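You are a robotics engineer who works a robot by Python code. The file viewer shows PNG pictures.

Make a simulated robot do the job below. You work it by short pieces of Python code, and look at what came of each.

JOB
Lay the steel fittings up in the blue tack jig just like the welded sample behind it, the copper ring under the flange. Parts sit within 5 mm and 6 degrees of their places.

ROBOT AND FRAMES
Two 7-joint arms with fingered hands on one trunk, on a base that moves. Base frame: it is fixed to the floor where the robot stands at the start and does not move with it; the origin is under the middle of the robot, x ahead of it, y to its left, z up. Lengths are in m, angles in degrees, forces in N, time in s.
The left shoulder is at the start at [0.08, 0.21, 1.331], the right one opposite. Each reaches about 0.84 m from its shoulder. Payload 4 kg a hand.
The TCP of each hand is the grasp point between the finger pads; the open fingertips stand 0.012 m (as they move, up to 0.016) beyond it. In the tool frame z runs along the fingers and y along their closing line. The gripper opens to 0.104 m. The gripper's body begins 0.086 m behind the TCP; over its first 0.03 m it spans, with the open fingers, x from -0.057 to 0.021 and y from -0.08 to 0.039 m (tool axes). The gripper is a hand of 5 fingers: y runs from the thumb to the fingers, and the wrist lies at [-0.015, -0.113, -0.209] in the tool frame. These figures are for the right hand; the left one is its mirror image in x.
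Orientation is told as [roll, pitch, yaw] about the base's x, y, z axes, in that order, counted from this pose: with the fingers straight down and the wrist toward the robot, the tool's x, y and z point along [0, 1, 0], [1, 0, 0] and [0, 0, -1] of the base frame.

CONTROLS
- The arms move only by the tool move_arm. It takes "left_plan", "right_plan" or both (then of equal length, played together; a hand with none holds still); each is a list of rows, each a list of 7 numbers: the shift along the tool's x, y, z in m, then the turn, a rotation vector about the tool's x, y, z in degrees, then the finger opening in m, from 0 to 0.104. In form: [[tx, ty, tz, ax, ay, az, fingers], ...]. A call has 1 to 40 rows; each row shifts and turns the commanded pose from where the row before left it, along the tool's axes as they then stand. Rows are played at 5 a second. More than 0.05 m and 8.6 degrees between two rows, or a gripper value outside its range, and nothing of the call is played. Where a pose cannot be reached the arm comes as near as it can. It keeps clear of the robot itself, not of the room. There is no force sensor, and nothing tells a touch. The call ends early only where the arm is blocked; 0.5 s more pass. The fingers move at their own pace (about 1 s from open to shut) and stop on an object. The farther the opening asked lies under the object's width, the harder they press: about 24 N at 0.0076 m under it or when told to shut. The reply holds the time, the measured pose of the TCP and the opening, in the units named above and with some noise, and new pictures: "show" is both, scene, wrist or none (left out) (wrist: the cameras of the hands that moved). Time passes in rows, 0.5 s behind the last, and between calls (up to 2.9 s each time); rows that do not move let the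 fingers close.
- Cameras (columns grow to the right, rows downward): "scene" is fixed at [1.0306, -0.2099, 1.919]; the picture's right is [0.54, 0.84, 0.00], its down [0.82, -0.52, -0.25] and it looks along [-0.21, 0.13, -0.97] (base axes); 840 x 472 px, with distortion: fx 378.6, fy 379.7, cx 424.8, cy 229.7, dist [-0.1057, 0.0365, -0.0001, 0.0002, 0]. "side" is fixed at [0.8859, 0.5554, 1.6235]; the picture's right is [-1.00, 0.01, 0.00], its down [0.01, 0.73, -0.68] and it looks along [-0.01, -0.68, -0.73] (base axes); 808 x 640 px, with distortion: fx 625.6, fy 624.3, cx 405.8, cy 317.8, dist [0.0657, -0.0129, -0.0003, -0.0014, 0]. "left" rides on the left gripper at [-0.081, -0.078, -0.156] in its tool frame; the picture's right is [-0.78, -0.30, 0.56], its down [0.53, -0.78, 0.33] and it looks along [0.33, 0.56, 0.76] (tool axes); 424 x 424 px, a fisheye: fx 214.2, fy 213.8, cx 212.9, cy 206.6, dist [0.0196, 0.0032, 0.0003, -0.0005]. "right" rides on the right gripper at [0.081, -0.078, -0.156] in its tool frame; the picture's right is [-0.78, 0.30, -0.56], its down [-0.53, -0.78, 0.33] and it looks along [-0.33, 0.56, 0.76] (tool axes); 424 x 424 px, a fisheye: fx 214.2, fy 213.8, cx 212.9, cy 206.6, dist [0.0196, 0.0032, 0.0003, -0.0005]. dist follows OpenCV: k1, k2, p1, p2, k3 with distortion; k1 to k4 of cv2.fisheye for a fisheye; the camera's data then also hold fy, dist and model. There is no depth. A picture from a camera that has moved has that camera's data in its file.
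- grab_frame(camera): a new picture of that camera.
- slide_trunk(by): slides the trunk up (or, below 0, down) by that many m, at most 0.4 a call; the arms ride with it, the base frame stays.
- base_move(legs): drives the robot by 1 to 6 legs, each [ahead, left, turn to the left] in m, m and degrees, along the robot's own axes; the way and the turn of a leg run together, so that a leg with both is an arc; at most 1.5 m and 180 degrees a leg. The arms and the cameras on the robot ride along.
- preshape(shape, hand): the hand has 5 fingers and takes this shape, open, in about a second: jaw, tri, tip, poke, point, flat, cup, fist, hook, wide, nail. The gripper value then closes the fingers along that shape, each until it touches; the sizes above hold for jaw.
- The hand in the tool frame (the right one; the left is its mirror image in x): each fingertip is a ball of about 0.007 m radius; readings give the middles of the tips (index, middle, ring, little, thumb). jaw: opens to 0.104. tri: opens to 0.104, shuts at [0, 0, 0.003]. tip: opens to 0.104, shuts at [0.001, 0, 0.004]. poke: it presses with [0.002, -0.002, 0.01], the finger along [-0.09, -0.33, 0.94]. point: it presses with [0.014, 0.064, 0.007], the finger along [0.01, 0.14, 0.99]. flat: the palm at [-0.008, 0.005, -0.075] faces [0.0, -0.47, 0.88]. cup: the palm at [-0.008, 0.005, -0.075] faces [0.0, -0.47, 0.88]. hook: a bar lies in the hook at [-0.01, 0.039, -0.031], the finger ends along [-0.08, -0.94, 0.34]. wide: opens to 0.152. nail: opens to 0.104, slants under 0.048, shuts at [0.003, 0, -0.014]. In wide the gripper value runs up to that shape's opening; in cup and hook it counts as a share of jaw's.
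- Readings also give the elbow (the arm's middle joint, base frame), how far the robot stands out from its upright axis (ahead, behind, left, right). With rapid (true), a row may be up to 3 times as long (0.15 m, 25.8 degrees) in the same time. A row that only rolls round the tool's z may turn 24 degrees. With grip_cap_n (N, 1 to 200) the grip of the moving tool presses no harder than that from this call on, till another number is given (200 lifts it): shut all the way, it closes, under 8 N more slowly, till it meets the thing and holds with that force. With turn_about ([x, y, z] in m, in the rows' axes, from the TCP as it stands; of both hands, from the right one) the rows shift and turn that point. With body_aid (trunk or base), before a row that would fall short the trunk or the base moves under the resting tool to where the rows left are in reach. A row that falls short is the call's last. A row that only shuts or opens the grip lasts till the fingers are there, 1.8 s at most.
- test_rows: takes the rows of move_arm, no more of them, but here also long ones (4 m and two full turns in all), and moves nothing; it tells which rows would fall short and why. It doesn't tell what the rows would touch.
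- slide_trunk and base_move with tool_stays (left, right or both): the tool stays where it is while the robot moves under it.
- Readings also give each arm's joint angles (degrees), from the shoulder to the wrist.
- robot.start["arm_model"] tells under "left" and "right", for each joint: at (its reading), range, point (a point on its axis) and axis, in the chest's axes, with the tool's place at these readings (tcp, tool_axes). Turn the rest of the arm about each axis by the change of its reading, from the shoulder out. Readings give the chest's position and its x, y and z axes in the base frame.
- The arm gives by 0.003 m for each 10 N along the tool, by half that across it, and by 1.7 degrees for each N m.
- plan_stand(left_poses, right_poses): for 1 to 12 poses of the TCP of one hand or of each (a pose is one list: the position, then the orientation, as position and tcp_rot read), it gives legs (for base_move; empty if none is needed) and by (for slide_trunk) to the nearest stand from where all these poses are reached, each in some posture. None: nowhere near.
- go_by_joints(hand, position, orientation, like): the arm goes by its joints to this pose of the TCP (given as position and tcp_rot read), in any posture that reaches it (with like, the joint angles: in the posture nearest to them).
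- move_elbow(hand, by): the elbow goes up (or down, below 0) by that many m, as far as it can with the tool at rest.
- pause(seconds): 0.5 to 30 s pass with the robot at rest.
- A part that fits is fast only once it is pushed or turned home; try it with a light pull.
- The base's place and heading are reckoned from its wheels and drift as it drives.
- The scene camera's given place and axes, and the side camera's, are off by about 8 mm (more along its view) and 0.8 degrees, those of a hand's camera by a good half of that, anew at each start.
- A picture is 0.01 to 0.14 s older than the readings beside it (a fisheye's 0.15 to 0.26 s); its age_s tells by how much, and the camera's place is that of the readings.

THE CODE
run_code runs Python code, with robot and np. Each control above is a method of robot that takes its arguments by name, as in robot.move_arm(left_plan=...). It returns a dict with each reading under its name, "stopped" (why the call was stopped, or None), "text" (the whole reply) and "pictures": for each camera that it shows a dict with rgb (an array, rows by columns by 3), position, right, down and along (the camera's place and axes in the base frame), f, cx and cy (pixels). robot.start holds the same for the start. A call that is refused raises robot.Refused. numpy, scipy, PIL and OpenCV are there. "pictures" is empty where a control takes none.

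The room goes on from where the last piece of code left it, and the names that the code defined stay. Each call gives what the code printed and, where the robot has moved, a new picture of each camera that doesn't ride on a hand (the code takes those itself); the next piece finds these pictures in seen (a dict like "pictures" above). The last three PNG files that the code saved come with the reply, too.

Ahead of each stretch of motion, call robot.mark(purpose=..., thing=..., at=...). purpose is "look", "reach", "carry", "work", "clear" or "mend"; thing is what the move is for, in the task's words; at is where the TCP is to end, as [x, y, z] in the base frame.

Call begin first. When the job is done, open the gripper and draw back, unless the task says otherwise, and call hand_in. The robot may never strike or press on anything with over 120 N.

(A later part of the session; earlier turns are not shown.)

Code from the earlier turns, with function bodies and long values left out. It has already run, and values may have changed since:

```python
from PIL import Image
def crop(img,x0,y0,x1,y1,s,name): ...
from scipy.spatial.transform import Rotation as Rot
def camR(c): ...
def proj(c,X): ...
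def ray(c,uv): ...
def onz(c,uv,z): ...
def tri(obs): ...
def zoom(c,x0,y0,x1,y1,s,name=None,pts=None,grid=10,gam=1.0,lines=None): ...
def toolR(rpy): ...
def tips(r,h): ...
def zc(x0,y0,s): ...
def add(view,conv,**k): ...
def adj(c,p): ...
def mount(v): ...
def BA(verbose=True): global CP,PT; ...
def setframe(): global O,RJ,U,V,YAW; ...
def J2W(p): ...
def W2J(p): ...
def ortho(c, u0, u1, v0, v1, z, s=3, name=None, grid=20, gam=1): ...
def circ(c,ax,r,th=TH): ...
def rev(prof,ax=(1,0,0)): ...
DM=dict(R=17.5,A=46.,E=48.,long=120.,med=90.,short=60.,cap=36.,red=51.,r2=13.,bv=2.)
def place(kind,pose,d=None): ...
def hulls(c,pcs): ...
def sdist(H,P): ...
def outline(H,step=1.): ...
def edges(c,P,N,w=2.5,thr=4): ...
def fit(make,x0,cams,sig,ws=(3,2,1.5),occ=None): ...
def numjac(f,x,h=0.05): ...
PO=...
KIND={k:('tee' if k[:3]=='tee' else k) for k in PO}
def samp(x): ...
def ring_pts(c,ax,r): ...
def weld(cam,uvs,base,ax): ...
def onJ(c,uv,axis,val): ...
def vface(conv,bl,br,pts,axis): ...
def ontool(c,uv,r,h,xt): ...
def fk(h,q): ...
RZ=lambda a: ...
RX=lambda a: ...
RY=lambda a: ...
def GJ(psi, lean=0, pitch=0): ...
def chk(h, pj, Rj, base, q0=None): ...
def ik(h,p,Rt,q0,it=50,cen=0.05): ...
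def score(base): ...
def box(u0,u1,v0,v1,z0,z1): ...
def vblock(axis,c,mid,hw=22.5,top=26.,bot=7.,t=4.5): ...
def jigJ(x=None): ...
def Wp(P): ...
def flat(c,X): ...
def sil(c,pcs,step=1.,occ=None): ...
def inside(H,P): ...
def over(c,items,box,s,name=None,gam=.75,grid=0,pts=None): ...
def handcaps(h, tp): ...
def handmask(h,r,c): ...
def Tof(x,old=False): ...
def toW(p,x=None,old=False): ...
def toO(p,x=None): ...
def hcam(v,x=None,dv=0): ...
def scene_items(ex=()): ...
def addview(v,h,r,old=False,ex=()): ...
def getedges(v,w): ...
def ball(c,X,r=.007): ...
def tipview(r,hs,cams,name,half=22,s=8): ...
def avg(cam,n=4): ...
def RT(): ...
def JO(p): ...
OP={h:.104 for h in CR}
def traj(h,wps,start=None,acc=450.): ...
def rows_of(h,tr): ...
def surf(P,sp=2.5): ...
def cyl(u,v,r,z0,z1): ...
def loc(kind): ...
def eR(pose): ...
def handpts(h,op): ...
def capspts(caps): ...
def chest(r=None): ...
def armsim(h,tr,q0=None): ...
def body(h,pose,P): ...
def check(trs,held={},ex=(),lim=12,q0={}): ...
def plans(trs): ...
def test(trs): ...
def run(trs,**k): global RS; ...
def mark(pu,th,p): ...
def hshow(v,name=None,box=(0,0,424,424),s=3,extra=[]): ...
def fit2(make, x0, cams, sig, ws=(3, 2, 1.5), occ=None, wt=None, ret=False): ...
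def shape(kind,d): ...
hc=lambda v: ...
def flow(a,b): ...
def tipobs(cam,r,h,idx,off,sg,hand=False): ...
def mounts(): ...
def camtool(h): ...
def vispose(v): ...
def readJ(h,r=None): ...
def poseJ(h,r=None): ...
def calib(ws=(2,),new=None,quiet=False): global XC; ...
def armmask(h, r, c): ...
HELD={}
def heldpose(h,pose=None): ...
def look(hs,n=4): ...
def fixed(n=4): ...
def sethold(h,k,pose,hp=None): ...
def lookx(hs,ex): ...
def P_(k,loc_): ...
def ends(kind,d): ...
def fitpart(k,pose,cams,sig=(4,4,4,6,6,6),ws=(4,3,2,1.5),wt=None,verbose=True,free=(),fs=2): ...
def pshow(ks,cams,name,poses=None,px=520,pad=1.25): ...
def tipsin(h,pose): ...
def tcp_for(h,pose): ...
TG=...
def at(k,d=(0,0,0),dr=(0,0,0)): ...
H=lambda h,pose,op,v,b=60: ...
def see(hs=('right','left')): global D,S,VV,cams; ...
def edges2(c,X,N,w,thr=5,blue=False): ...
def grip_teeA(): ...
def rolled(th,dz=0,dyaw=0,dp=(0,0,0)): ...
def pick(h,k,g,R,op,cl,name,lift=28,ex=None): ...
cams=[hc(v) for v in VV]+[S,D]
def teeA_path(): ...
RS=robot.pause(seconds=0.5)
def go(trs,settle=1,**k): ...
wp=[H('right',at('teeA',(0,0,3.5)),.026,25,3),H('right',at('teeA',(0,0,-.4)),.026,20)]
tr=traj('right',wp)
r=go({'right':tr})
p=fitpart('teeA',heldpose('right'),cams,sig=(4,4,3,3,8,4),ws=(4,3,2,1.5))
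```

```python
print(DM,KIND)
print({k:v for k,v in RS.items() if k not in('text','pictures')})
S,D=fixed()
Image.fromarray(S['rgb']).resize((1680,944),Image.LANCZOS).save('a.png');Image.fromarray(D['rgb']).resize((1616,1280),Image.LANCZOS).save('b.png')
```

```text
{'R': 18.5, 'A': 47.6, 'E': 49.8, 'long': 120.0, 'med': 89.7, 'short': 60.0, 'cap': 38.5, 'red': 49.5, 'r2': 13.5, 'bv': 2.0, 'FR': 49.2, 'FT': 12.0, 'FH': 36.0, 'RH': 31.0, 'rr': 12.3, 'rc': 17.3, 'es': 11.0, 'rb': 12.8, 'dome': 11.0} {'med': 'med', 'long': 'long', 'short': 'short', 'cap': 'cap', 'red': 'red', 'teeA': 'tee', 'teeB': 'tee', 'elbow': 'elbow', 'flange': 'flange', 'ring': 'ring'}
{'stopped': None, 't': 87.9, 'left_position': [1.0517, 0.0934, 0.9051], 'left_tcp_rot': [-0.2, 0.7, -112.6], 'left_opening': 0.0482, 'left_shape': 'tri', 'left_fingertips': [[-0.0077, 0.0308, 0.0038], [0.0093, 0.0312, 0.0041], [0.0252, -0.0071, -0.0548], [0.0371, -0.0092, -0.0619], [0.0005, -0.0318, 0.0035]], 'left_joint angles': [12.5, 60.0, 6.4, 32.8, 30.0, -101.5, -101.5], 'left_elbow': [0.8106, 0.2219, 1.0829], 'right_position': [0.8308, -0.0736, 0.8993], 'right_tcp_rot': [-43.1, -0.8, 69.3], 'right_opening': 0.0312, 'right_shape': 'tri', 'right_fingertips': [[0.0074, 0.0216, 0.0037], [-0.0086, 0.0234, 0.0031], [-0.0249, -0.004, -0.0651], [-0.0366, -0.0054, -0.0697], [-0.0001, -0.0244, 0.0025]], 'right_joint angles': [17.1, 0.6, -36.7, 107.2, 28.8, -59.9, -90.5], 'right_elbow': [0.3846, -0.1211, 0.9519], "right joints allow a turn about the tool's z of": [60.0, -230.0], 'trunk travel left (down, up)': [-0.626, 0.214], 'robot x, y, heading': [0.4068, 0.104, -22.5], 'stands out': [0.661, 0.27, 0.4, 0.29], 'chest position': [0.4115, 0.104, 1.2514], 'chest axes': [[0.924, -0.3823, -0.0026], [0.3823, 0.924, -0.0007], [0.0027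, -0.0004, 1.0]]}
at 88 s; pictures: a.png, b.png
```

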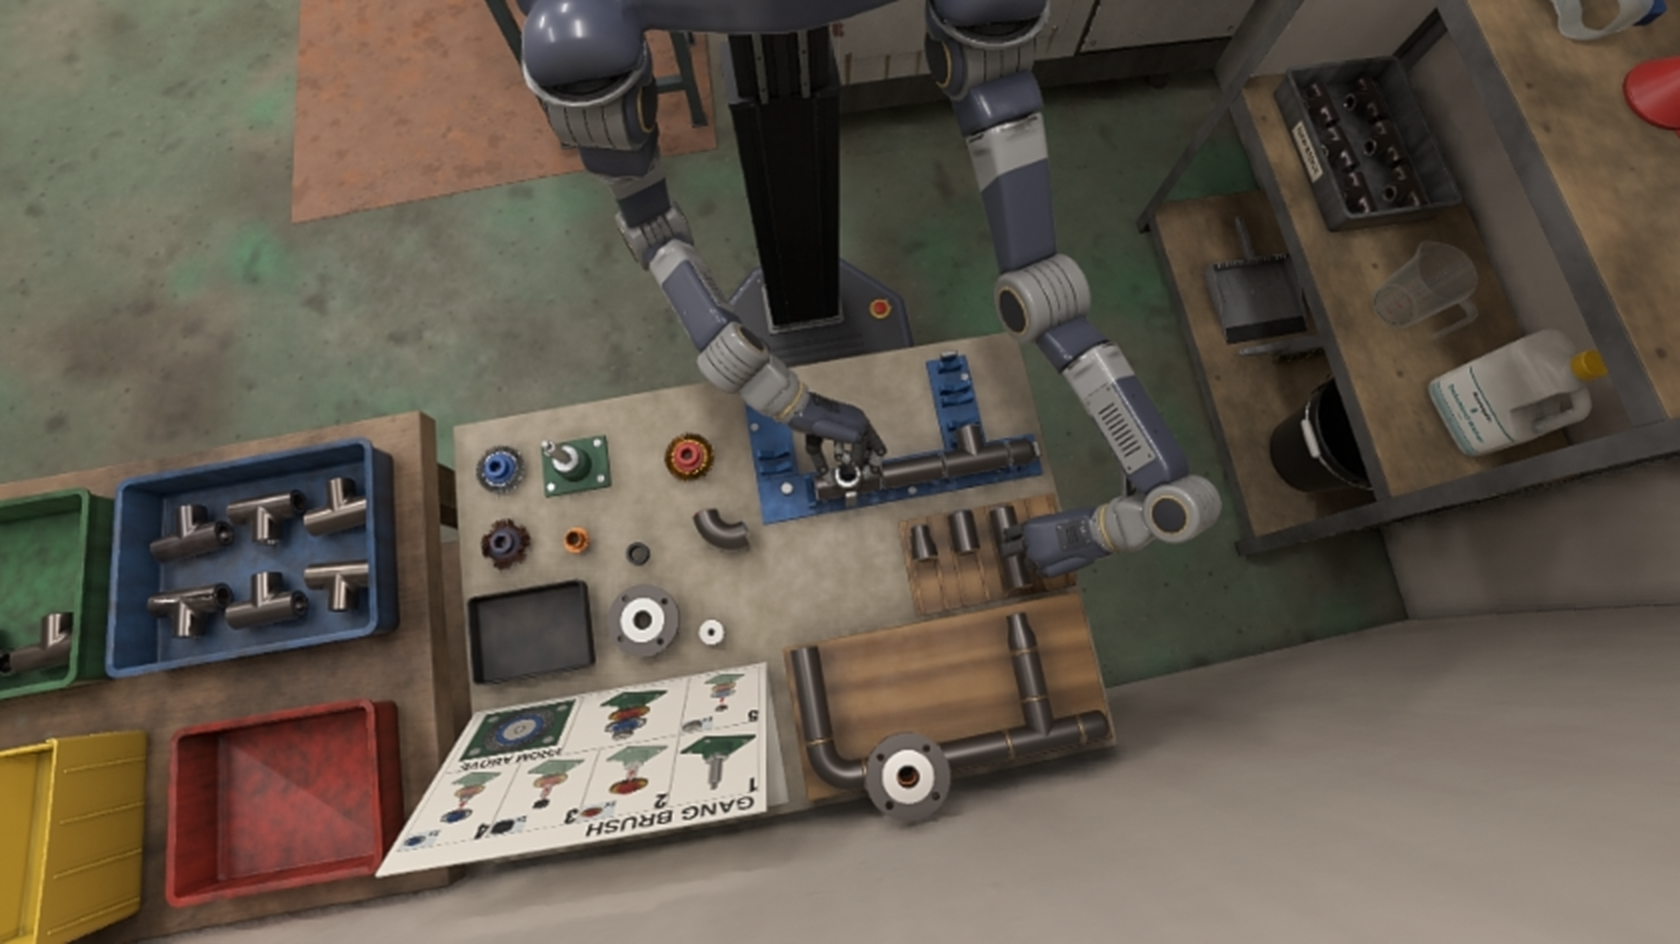

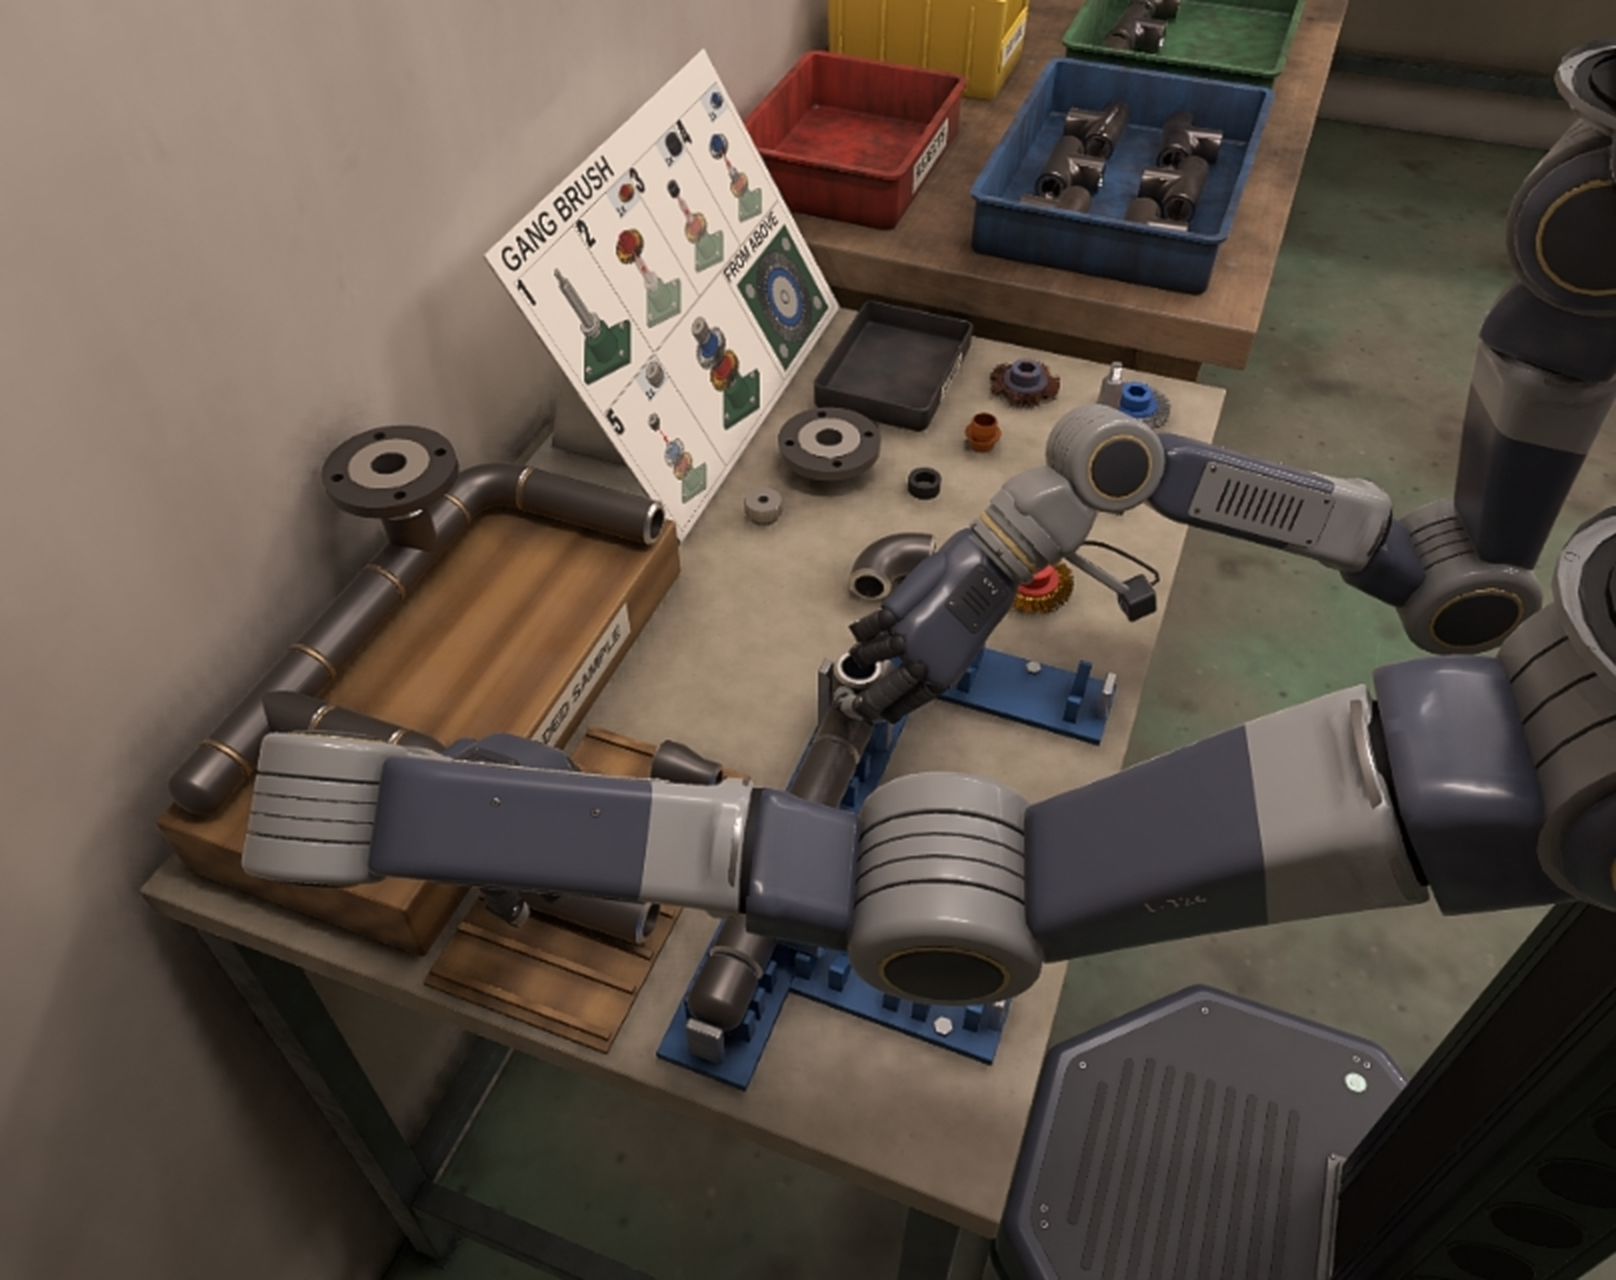

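```python
PO['teeA']=[-0.3,99.2,34.6,90,0,-90]
p0,R0=poseJ('right')
mid=np.array([11.36,11.36,0])
for psi in(-35,145):
    Rg=GJ(psi);g=P_('elbow',mid)+[0,0,3.3]
    w=[(p0,R0,.052,2.5,0),(p0-R0[:,2]*45+[0,0,10],R0,.052,110,25),(np.array([-10,10,150.]),Rot.from_matrix([R0,Rg]).mean().as_matrix(),.052,260),(g+[0,0,75],Rg,.052,260,30),(g+[0,0,34],Rg,.052,110)]
    tr=traj('right',w);print(psi,g)
    q=check({'right':tr});test({'right':tr})
    gp=np.array(TG['elbow'][:3])+eR(TG['elbow'])@mid+[0,0,3.3]
    tr2=traj('right',[(g,Rg,.052,100,0),(g+[0,0,50],Rg,.032,100),(gp+[0,0,25],GJ(psi-10),.032,100),(gp,GJ(psi-10),.032,100,0),(gp,GJ(psi-10),.05,100,0)],start=tr[-1])
    check({'right':tr2},q0=q,ex=['elbow'])
```

```text
-35 [ 38.43994063 -94.18522722  15.6       ]
right 20 rows; ik err 0.0 margin 21 q [  4.  15. -19.  98. -23. -87.  47.] elbow [-323. -119.  129.] {'jig': (8.8, 'th2', 0), 'teeA': (-6.5, 'mid1', 0)}
arm-arm (192, 'upper', 'palm', 3)
every row is in reach
right fingertips at the last pose, as now bent (base frame): [[0.817, -0.283, 0.871], [0.804, -0.293, 0.872], [0.775, -0.279, 0.94], [0.764, -0.285, 0.945], [0.785, -0.249, 0.873]]
right 13 rows; ik err 0.0 margin 13 q [-36.  16.   3.  94. -37. -99.  69.] elbow [-333.  -71.  129.] {'jig': (6.2, 'th1', 13)}
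arm-arm (187, 'palm', 'cam', 13)
145 [ 38.43994063 -94.18522722  15.6       ]
right 14 rows; ik err 0.0 margin 12 q [  26.   70.  -87.   41.  103. -101. -129.] elbow [-136. -248.  320.] {'jig': (8.8, 'th2', 0), 'teeA': (-6.5, 'mid1', 0)}
arm-arm (191, 'idx3', 'mid1', 1)
every row is in reach
right fingertips at the last pose, as now bent (base frame): [[0.78, -0.255, 0.871], [0.793, -0.245, 0.872], [0.822, -0.259, 0.94], [0.832, -0.253, 0.945], [0.811, -0.289, 0.873]]
right 13 rows; ik err 0.0 margin 14 q [  27.   63.  -86.   61.  101.  -88. -103.] elbow [-152. -246.  287.] {'jig': (0.7, 'mid1', 13), 'teeA': (5.7, 'ring3', 13)}
arm-arm (244, 'idx3', 'palm2', 13)
at 88 s; pictures: scene, side
```

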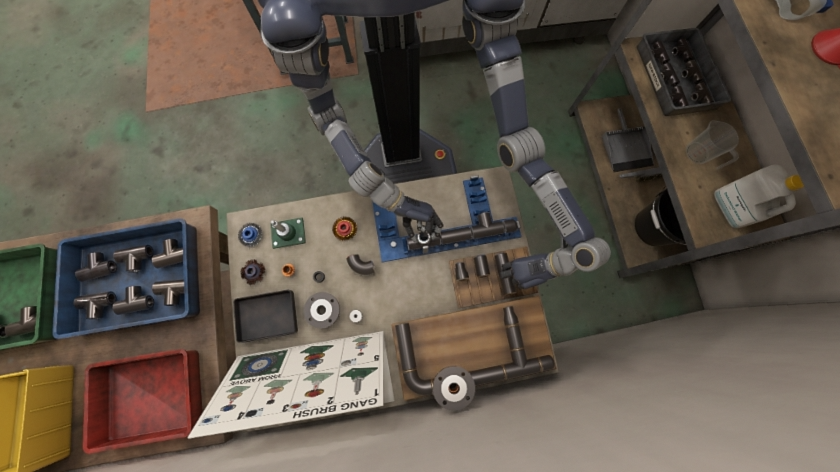

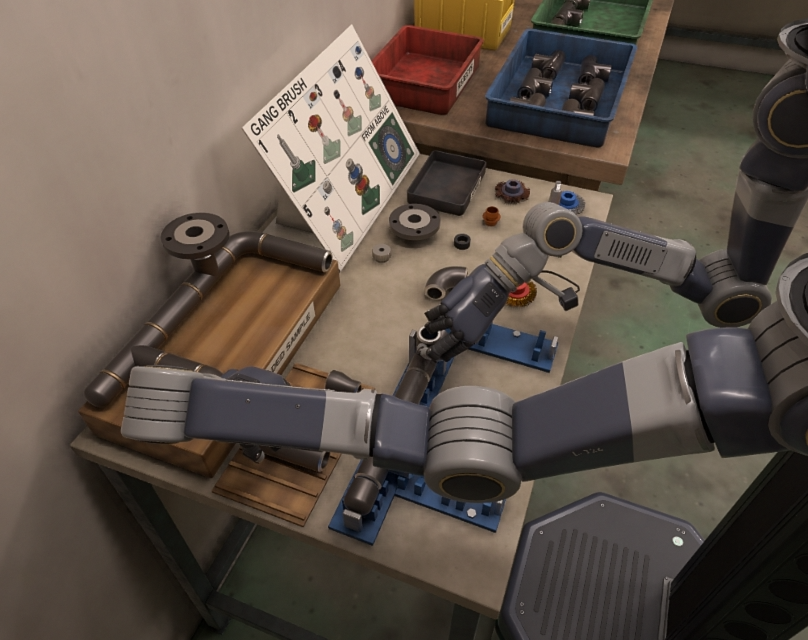

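```python
p0,R0=poseJ('right')
mark('clear','upright tee',p0)
RS=robot.move_arm(right_plan=[[0,0,0,0,0,0,o] for o in(.036,.044,.052)]);OP['right']=.052
HELD.clear()
VV=lookx(['right'],['teeA']);S,D=fixed();cams=[hc(v) for v in VV]+[S,D]
pt=fitpart('teeA',PO['teeA'],cams,sig=(2,2,1,1,4,2))
print(RS['right_opening']);tipsin('right',pt)
pshow(['teeA'],cams,'a.png',{'teeA':pt})
```

```text
T [-0.61 -5.22 -2.59] +- [0.18 0.15 0.31] [-0.03 -0.02 -0.02] scale 0.0057 L [-0.   0.7 -3.8] [0.37 0.28 0.03] R [-0.3  0.4 -6.1] [ 0.53 -0.48 -0.06]
 view right n 770 res 0.3 dv [ 0.8 -0.5  0.1 -0.5 -0.6 -0.5]
teeA [ -1.   98.3  36.3  87.7   0.7 -90.1] rot [ 0.7  2.3 -0.1]  sd [0.3 0.2 0.2 0.3 0.6 0.4] res 0.35
0.0511
  tip in part [-33.7  26.9   7.9]
  tip in part [-32.4  38.2  -3.8]
  tip in part [34.  32.7  2.1]
at 90 s; pictures: scene, side, a.png
```

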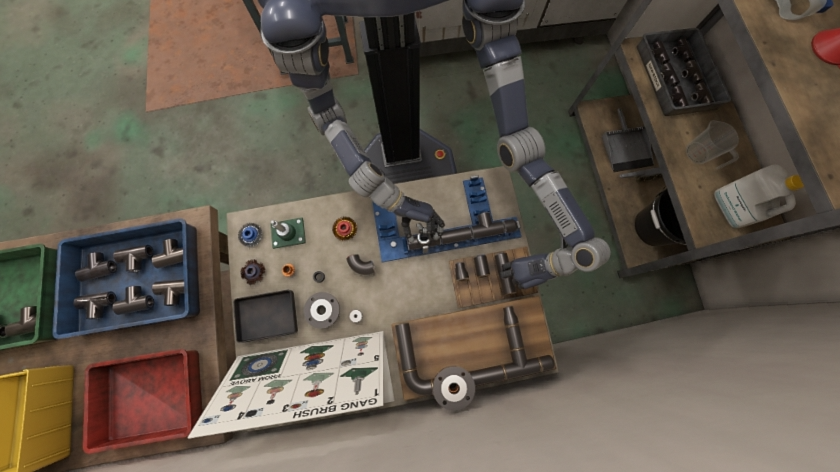

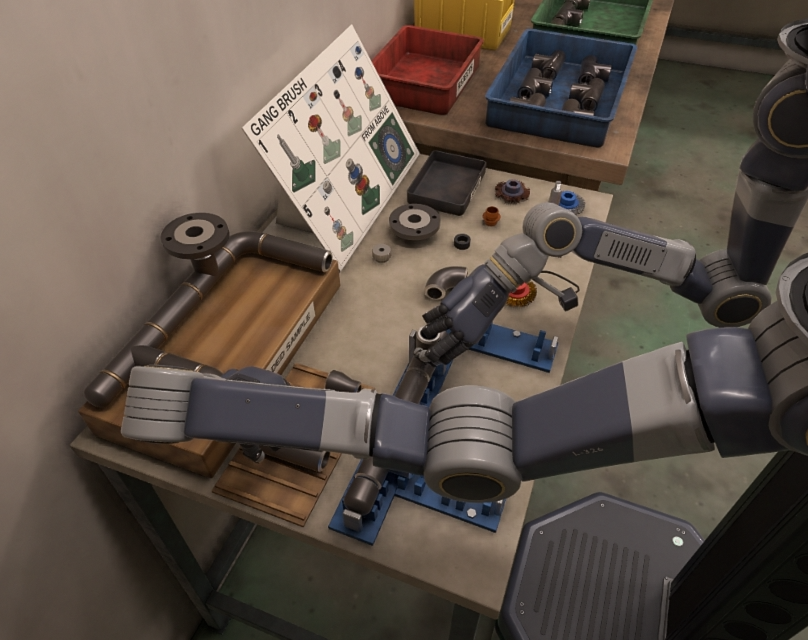

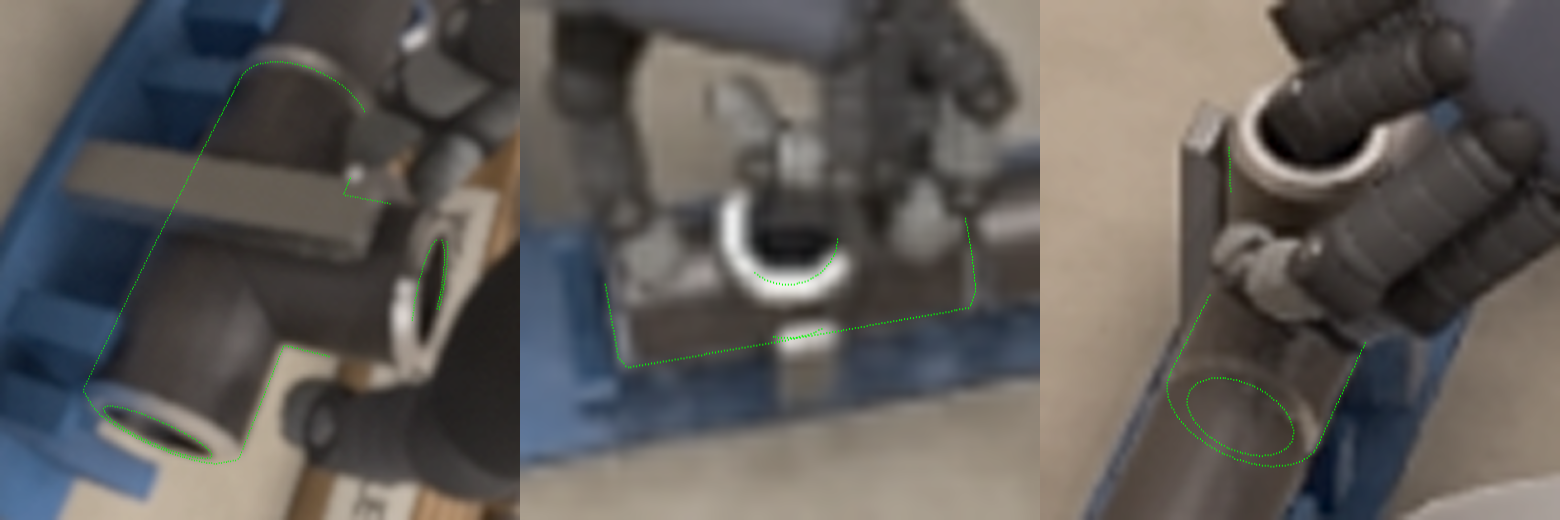

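```python
PO['teeA']=[-0.3,98.8,34.6,89,0,-90]
p0,R0=poseJ('right');Rg=GJ(-35);g=P_('elbow',mid)+[0,0,3.3]
w=[(p0-R0[:,2]*45+[0,0,10],R0,.052,110,25),(np.array([-10,10,140.]),Rot.from_matrix([R0,Rg]).mean().as_matrix(),.052,260),(g+[0,0,75],Rg,.052,260,30),(g+[0,0,34],Rg,.052,110)]
trR=traj('right',w)
gl=P_('long',[0,0,3.3]);trL=traj('left',[(gl+[0,2,48],GJ(-90),.048,60,15),(gl+[0,0,34],GJ(-90),.048,50)])
trL=[trL[0]]*(len(trR)-len(trL))+trL
q=check({'right':trR,'left':trL})
mark('reach','elbow',g+[0,0,34]);r=go({'right':trR,'left':trL},settle=2)
see()
pe=fitpart('elbow',PO['elbow'],cams,sig=(3,3,1,1,1,4))
pl=fitpart('long',PO['long'],cams,sig=(3,3,1.5,1,1,2))
pt=fitpart('teeA',PO['teeA'],cams,sig=(2,2,1,1,4,2))
pshow(['elbow'],[cams[0],S,D],'a.png',{'elbow':pe});pshow(['long'],[cams[1],S,D],'b.png',{'long':pl});pshow(['teeA'],[S,D],'c.png',{'teeA':pt})
tipsin('right',pe);tipsin('left',pl)
```

```text
left 20 rows; ik err 0.0 margin 14 q [ 26.  64. -58.  32.  87. -84. -93.] elbow [-151.  445.  283.] {}
right 20 rows; ik err 0.0 margin 21 q [  6.  15. -21.  98. -22. -87.  47.] elbow [-322. -121.  129.] {'teeA': (3.1, 'idx1', 0)}
arm-arm (190, 'idx3', 'mid2', 0)
Traceback (most recent call last):
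  File "code69", line 8, in <module>
    mark('reach','elbow',g+[0,0,34]);r=go({'right':trR,'left':trL},settle=2)
                                       ~~^^^^^^^^^^^^^^^^^^^^^^^^^^^^^^^^^^^
  File "code63", line 3, in go
    n=max(len(t) for t in trs.values());return run({h:t+[t[-1]]*(n-len(t)+settle) for h,t in trs.items()},**k)
                                               ~~~^^^^^^^^^^^^^^^^^^^^^^^^^^^^^^^^^^^^^^^^^^^^^^^^^^^^^^^^^^^^
  File "code20", line 111, in run
    kw,Rc=plans(trs);r=robot.move_arm(**kw,**k);RS=r
                       ~~~~~~~~~~~~~~^^^^^^^^^^
Refused: row 5 steps farther than a row can; nothing moved
at 90 s; pictures: scene, side
```

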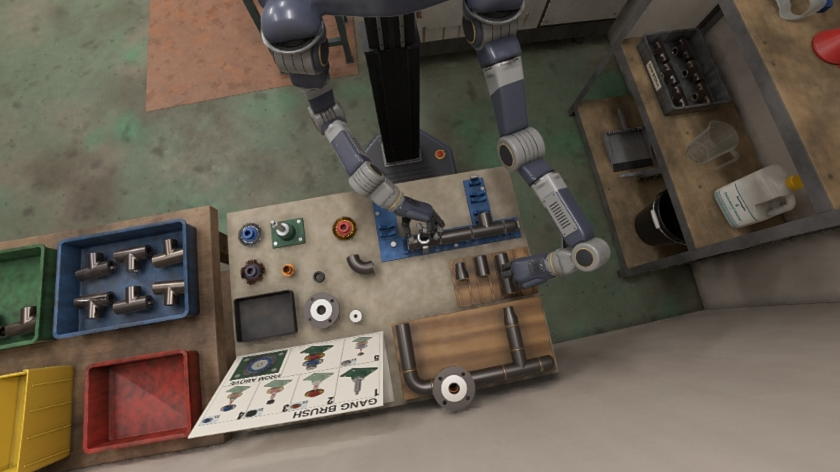

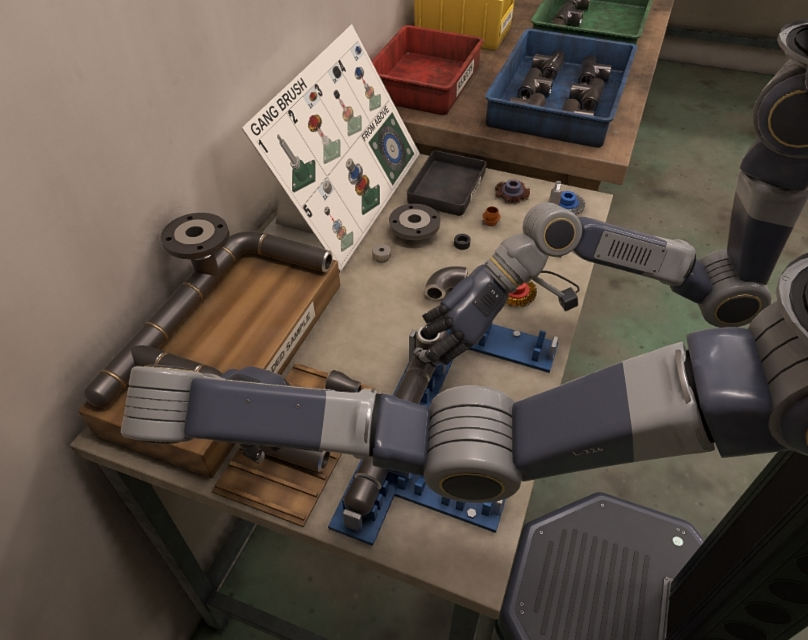

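```python
w=[(p0-R0[:,2]*45+[0,0,10],R0,.052,110,25),(np.array([-10,10,140.]),Rot.from_matrix([R0,Rg]).mean().as_matrix(),.052,210),(g+[0,0,75],Rg,.052,210,30),(g+[0,0,34],Rg,.052,110)]
trR=traj('right',w)
trL=traj('left',[(gl+[0,2,48],GJ(-90),.048,60,15),(gl+[0,0,34],GJ(-90),.048,50)])
trL=[trL[0]]*(len(trR)-len(trL))+trL
mark('reach','elbow',g+[0,0,34]);r=go({'right':trR,'left':trL},settle=2)
see()
pe=fitpart('elbow',PO['elbow'],cams,sig=(3,3,1,1,1,4))
pl=fitpart('long',PO['long'],cams,sig=(3,3,1.5,1,1,2))
pt=fitpart('teeA',PO['teeA'],cams,sig=(2,2,1,1,4,2))
pshow(['elbow'],[cams[0],S,D],'a.png',{'elbow':pe});pshow(['long'],[cams[1],S,D],'b.png',{'long':pl});pshow(['teeA'],[S,D],'c.png',{'teeA':pt})
tipsin('right',pe);tipsin('left',pl)
```

```text
right at [ 37.2 -94.4  50.9] err [-1.3 -0.2  1.3] [-0.   0.3  0.3] open 0.0514 q [15.7, 16.4, -33.1, 98.0, -19.8, -88.4, 49.3]
left at [133.2 313.1  55.2] err [-0.4  0.7  1.6] [-0.4  0.  -0. ] open 0.0482 q [10.5, 57.8, 6.8, 31.9, 30.7, -98.0, -101.8]
T [-0.7  -5.25 -2.54] +- [0.17 0.15 0.3 ] [-0.03 -0.02 -0.02] scale 0.0059 L [-0.   0.7 -4. ] [0.37 0.28 0.03] R [-0.3  0.4 -6.3] [ 0.53 -0.47 -0.06]
 view right n 410 res 0.36 dv [-0.9  0.2 -0.8 -0.   0.5 -0.1]
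 view left n 1215 res 0.29 dv [-0.1  1.4 -0.7  0.1  0.3 -0.5]
elbow [  51.  -103.6   12.8   -0.     0.4   99.7] rot [-0.4 -0.1 -0.3]  sd [0.3 0.2 0.4 0.4 0.8 0.4] res 0.15
long [133.6 313.   17.6   0.1   0.2   0.9] rot [0.1 0.2 0.9]  sd [3.  0.4 0.9 1.  0.9 0.5] res 0.17
teeA [  0.5  98.1  36.1  90.4   0.3 -89.8] rot [ 0.3 -1.4  0.2]  sd [0.2 0.2 0.2 0.4 0.3 0.3] res 0.26
  tip in part [ -7.1 -17.7  32.1]
  tip in part [-17.5  -5.1  31.7]
  tip in part [35.7 35.3 34.3]
  tip in part [ -8.5 -31.3  34.1]
  tip in part [  8.4 -32.   33.8]
  tip in part [ 0.7 31.2 33.9]
at 95 s; pictures: scene, side, a.png, b.png, c.png
```

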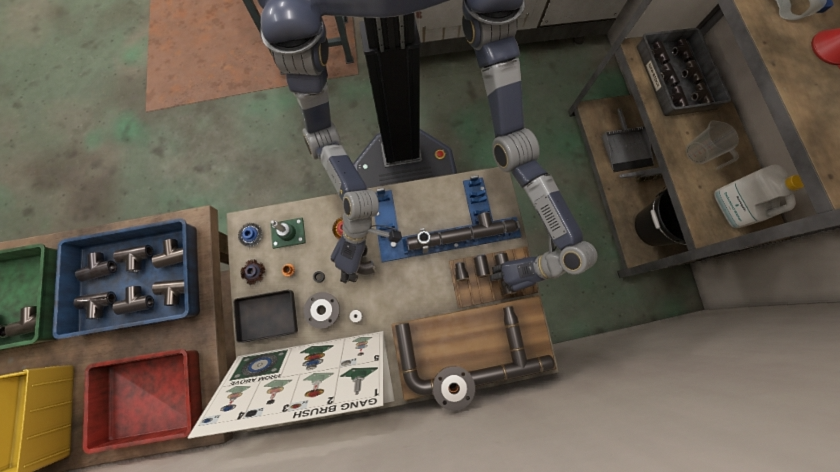

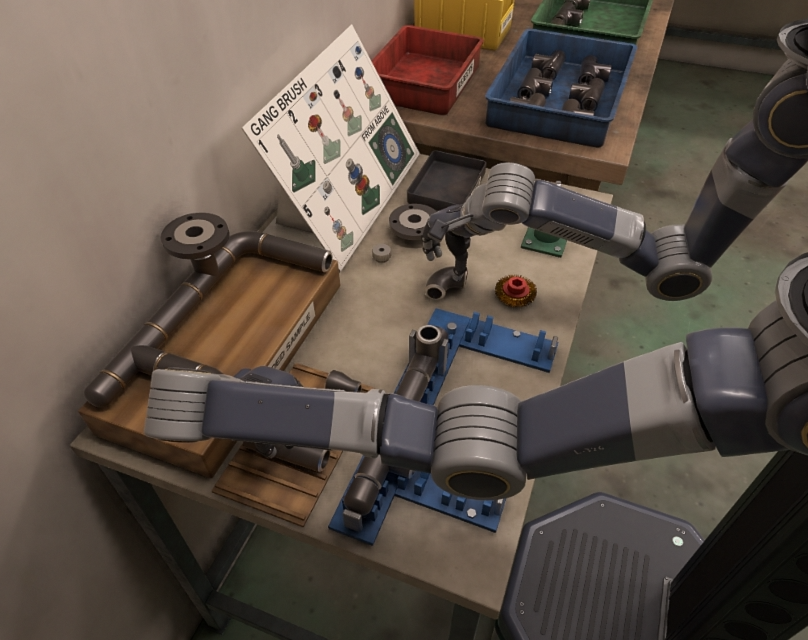

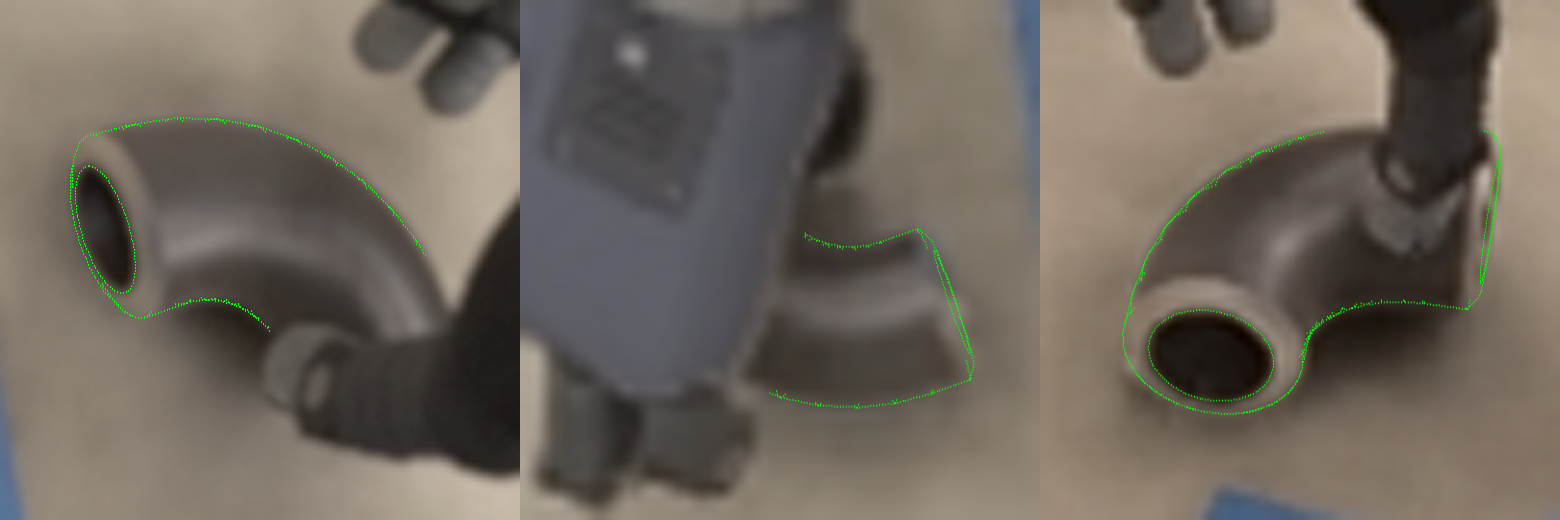

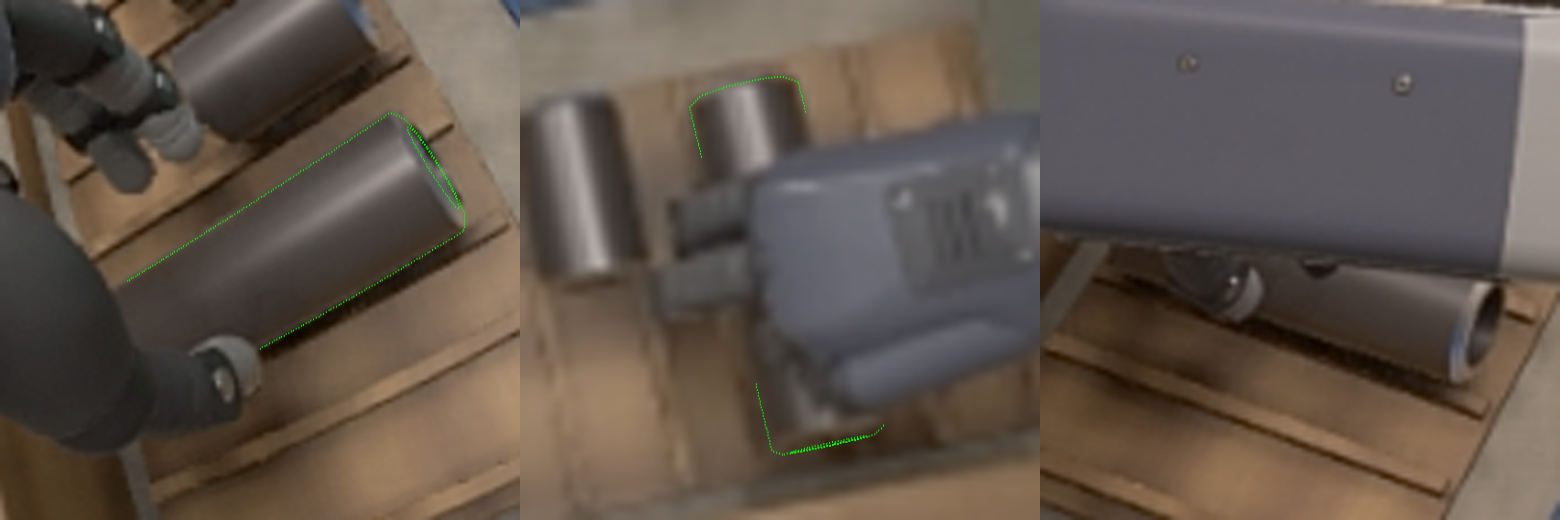

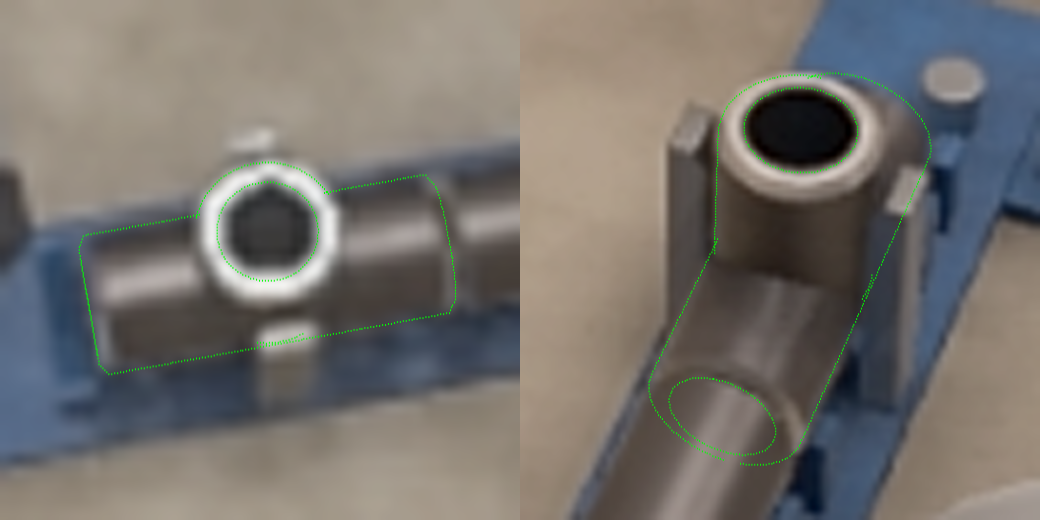

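```python
PO['teeA']=[0.4,98.2,35.2,90,0,-90];PO['elbow']=[51.1,-103.6,12.5,0,0,99.8];PO['long']=[133.6,312.8,16.8,0,0,0.5]
Rg=GJ(-35.2);g=P_('elbow',mid+[.3,.3,0])+[0,0,3.0];gl=P_('long',[0,0,3.2]);Rl=GJ(-89.5)
p0,_=poseJ('right');p1,_=poseJ('left')
trR=traj('right',[(g+(p0-g)*[0,0,.45],Rg,.052,70,10),(g,Rg,.052,45)]);trL=traj('left',[(gl+(p1-gl)*[0,0,.45],Rl,.048,70,10),(gl,Rl,.048,45)])
n=max(len(trR),len(trL));trR+=[trR[-1]]*(n-len(trR));trL+=[trL[-1]]*(n-len(trL))
check({'right':trR,'left':trL})
trR+=[trR[-1][:2]+(.026,)]*2;trL+=[trL[-1][:2]+(.026,)]*2
mark('reach','elbow',g);r=run({'right':trR,'left':trL})
VV=lookx(['right','left'],['elbow','long']);S,D=fixed();cams=[hc(v) for v in VV]+[S,D]
pe=fitpart('elbow',PO['elbow'],cams,sig=(3,3,1,2,2,4))
pl=fitpart('long',PO['long'],cams,sig=(3,3,1.5,1,1,2))
pshow(['elbow'],[cams[0],S,D],'a.png',{'elbow':pe});pshow(['long'],[cams[1],S,D],'b.png',{'long':pl})
tipsin('right',pe);tipsin('left',pl)
```

```text
left 4 rows; ik err 0.0 margin 17 q [  14.   57.   -9.   27.   44.  -91. -102.] elbow [-148.  375.  243.] {'long': (1.0, 'ring2', 4), 'short': (1.2, 'idx2', 4), 'rack': (7.1, 'mid1', 4)}
right 4 rows; ik err 0.0 margin 26 q [ 12.  13. -28.  94. -23. -82.  51.] elbow [-334. -128.  126.] {'elbow': (-0.8, 'ring2', 4), 'table': (7.8, 'idx1', 4)}
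arm-arm (252, 'palm', 'cam', 0)
right at [ 39.5 -92.2  15.3] err [ 1.9  1.9 -0.2] [-0.  -0.1 -0.1] open 0.0315 q [15.8, 13.5, -33.1, 93.7, -22.0, -81.9, 52.1]
left at [133.2 312.4  19.1] err [-0.4 -0.4 -0.9] [ 0.1 -0.1 -0. ] open 0.0318 q [10.7, 56.9, 6.6, 26.9, 30.3, -92.6, -104.6]
T [-0.7  -5.28 -2.57] +- [0.16 0.14 0.3 ] [-0.03 -0.02 -0.02] scale 0.006 L [ 0.1  0.8 -4. ] [0.37 0.29 0.03] R [-0.3  0.4 -6.3] [ 0.53 -0.47 -0.06]
 view right n 335 res 0.23 dv [ 0.9  0.1 -1.   0.3 -0.2  0.1]
 view left n 1020 res 0.3 dv [ 0.3  0.9 -0.8 -0.8  0.4 -0.2]
elbow [  50.6 -103.3   12.6    1.1    0.5   97.9] rot [-0.6  1.  -1.9]  sd [0.4 0.3 0.5 0.5 1.5 0.6] res 0.14
long [133.6 313.   17.2  -0.1   0.1   1.2] rot [-0.1  0.1  0.7]  sd [3.  0.5 0.9 1.  0.9 0.6] res 0.23
  tip in part [  3.3 -11.5  -1.4]
  tip in part [-10.   -0.7  -2. ]
  tip in part [28.8 28.  -1.5]
  tip in part [ -9.7 -24.1  -1.4]
  tip in part [  7.6 -24.3  -0.7]
  tip in part [-0.8 23.8 -1.4]
at 98 s; pictures: scene, side, a.png, b.png
```

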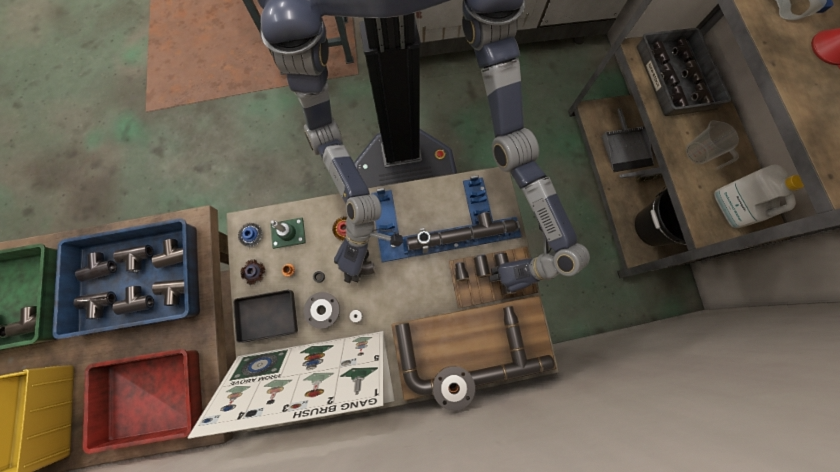

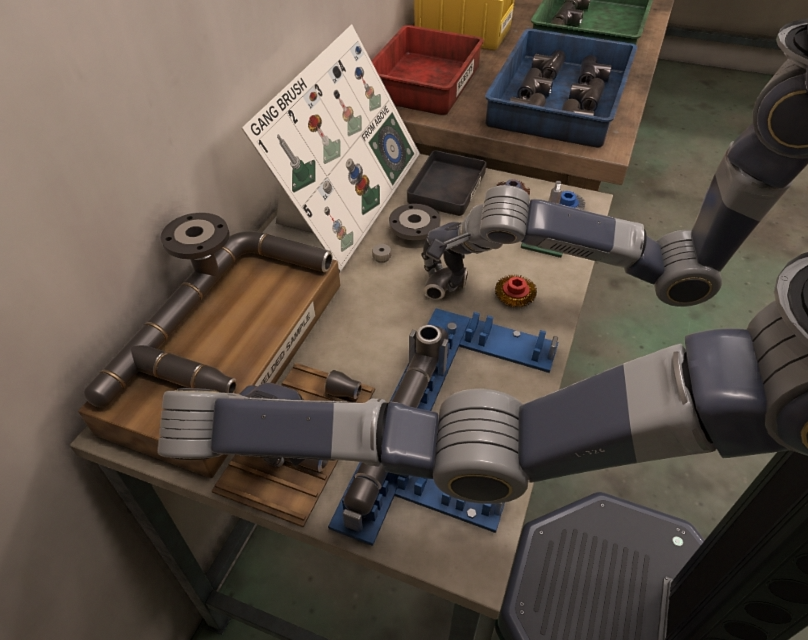

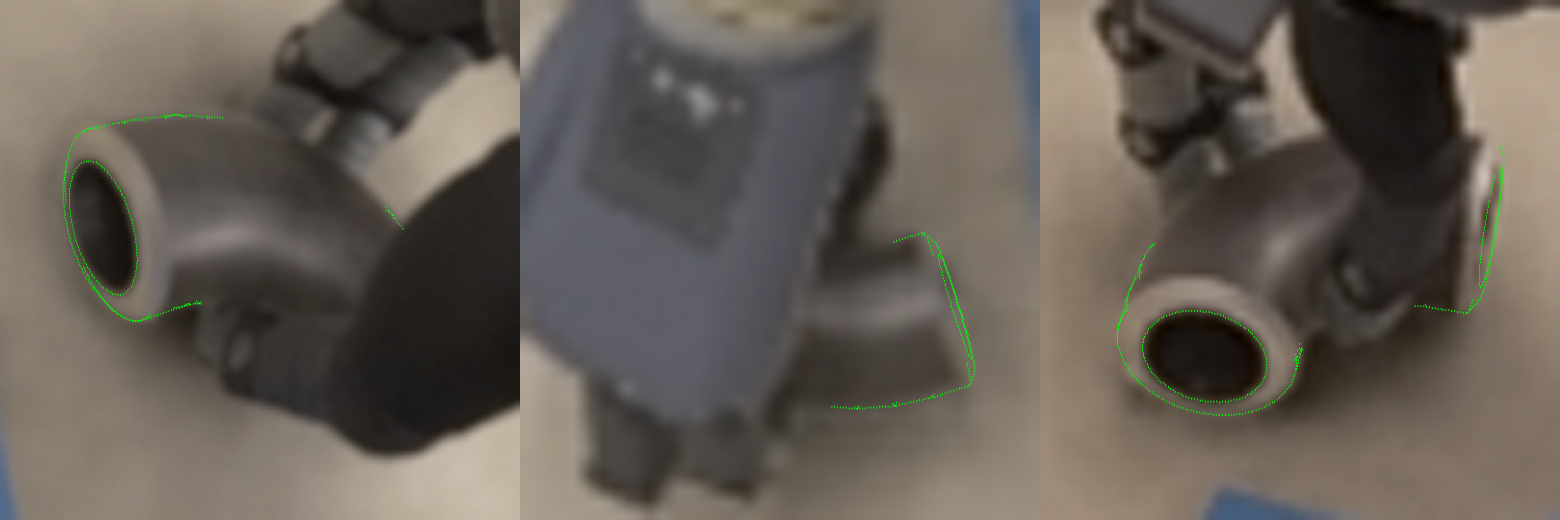

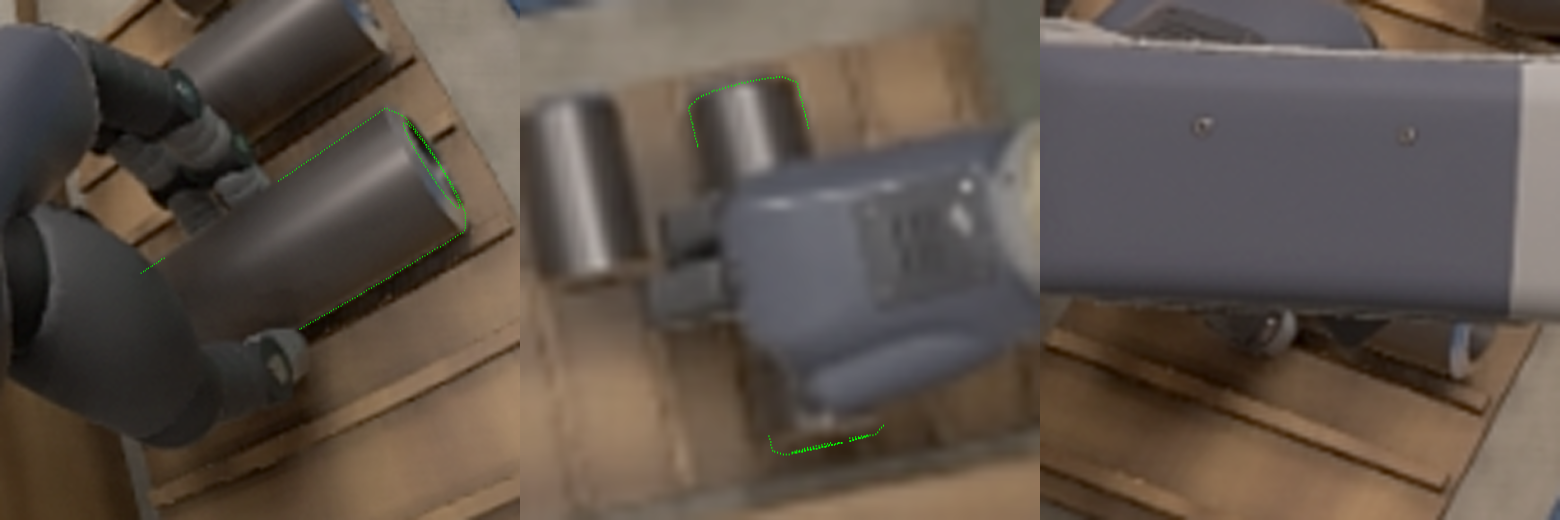

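```python
PO['elbow']=[50.7,-103.3,12.5,0,0,98.1];PO['long']=[133.6,312.9,16.9,0,0,.8]
sethold('right','elbow',PO['elbow']);sethold('left','long',PO['long'])
p0,R0=poseJ('right');p1,R1=poseJ('left')
trR=traj('right',[(p0+[0,0,8],R0,.026,35,4),(p0+[-2,4,38],R0,.026,80)]);trL=traj('left',[(p1+[0,0,8],R1,.026,35,4),(p1+[0,0,38],R1,.026,80)])
mark('carry','elbow',p0+[-2,4,38]);r=go({'right':trR,'left':trL},settle=1)
see()
pe=fitpart('elbow',heldpose('right'),cams,sig=(2,2,2,4,4,3))
pl=fitpart('long',heldpose('left'),cams,sig=(2,2,2,1,4,2))
print(heldpose('right').round(1),heldpose('left').round(1))
pshow(['elbow'],[cams[0],S,D],'a.png',{'elbow':pe});pshow(['long'],[cams[1],S,D],'b.png',{'long':pl})
tipsin('right',pe);tipsin('left',pl)
```

```text
right at [ 37.1 -87.4  51.7] err [ 0.5  1.4 -1.1] [ 0. -0.  0.] open 0.0314 q [14.2, 16.5, -32.8, 98.5, -20.7, -89.5, 50.6]
left at [134.2 313.3  57. ] err [ 1.7  0.6 -0.4] [ 0.1 -0.  -0.1] open 0.0317 q [10.3, 57.0, 6.7, 34.0, 30.6, -98.6, -100.6]
T [-0.7  -5.31 -2.6 ] +- [0.16 0.14 0.3 ] [-0.02 -0.03 -0.02] scale 0.0061 L [ 0.1  0.8 -4. ] [0.36 0.29 0.04] R [-0.3  0.4 -6.3] [ 0.52 -0.48 -0.05]
 view right n 384 res 0.22 dv [ 0.6  0.4 -0.8  0.3 -0.1  0.3]
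 view left n 1034 res 0.33 dv [-0.4 -0.3 -1.6 -1.  -0.3  1.3]
elbow [ 49.9 -99.3  49.8  -1.5   0.8  98.6] rot [-0.6 -1.5  0.5]  sd [0.3 0.2 0.6 0.5 1.3 0.5] res 0.13
long [134.2 312.4  55.3  -0.   -0.2   0.6] rot [-0.  -0.2 -0.1]  sd [2.  0.6 1.1 1.  1.5 0.9] res 0.13
[ 49.1 -98.6  50.4  -0.    0.   98.1] [134.2 313.   54.9   0.    0.    0.7]
  tip in part [  3.9 -10.6  -1.2]
  tip in part [-8.4  1.5 -1.3]
  tip in part [29.9 28.4  0.6]
  tip in part [-10.1 -23.5  -1.4]
  tip in part [  7.  -23.6  -0.6]
  tip in part [-1.1 24.5 -1.5]
at 100 s; pictures: scene, side, a.png, b.png
```

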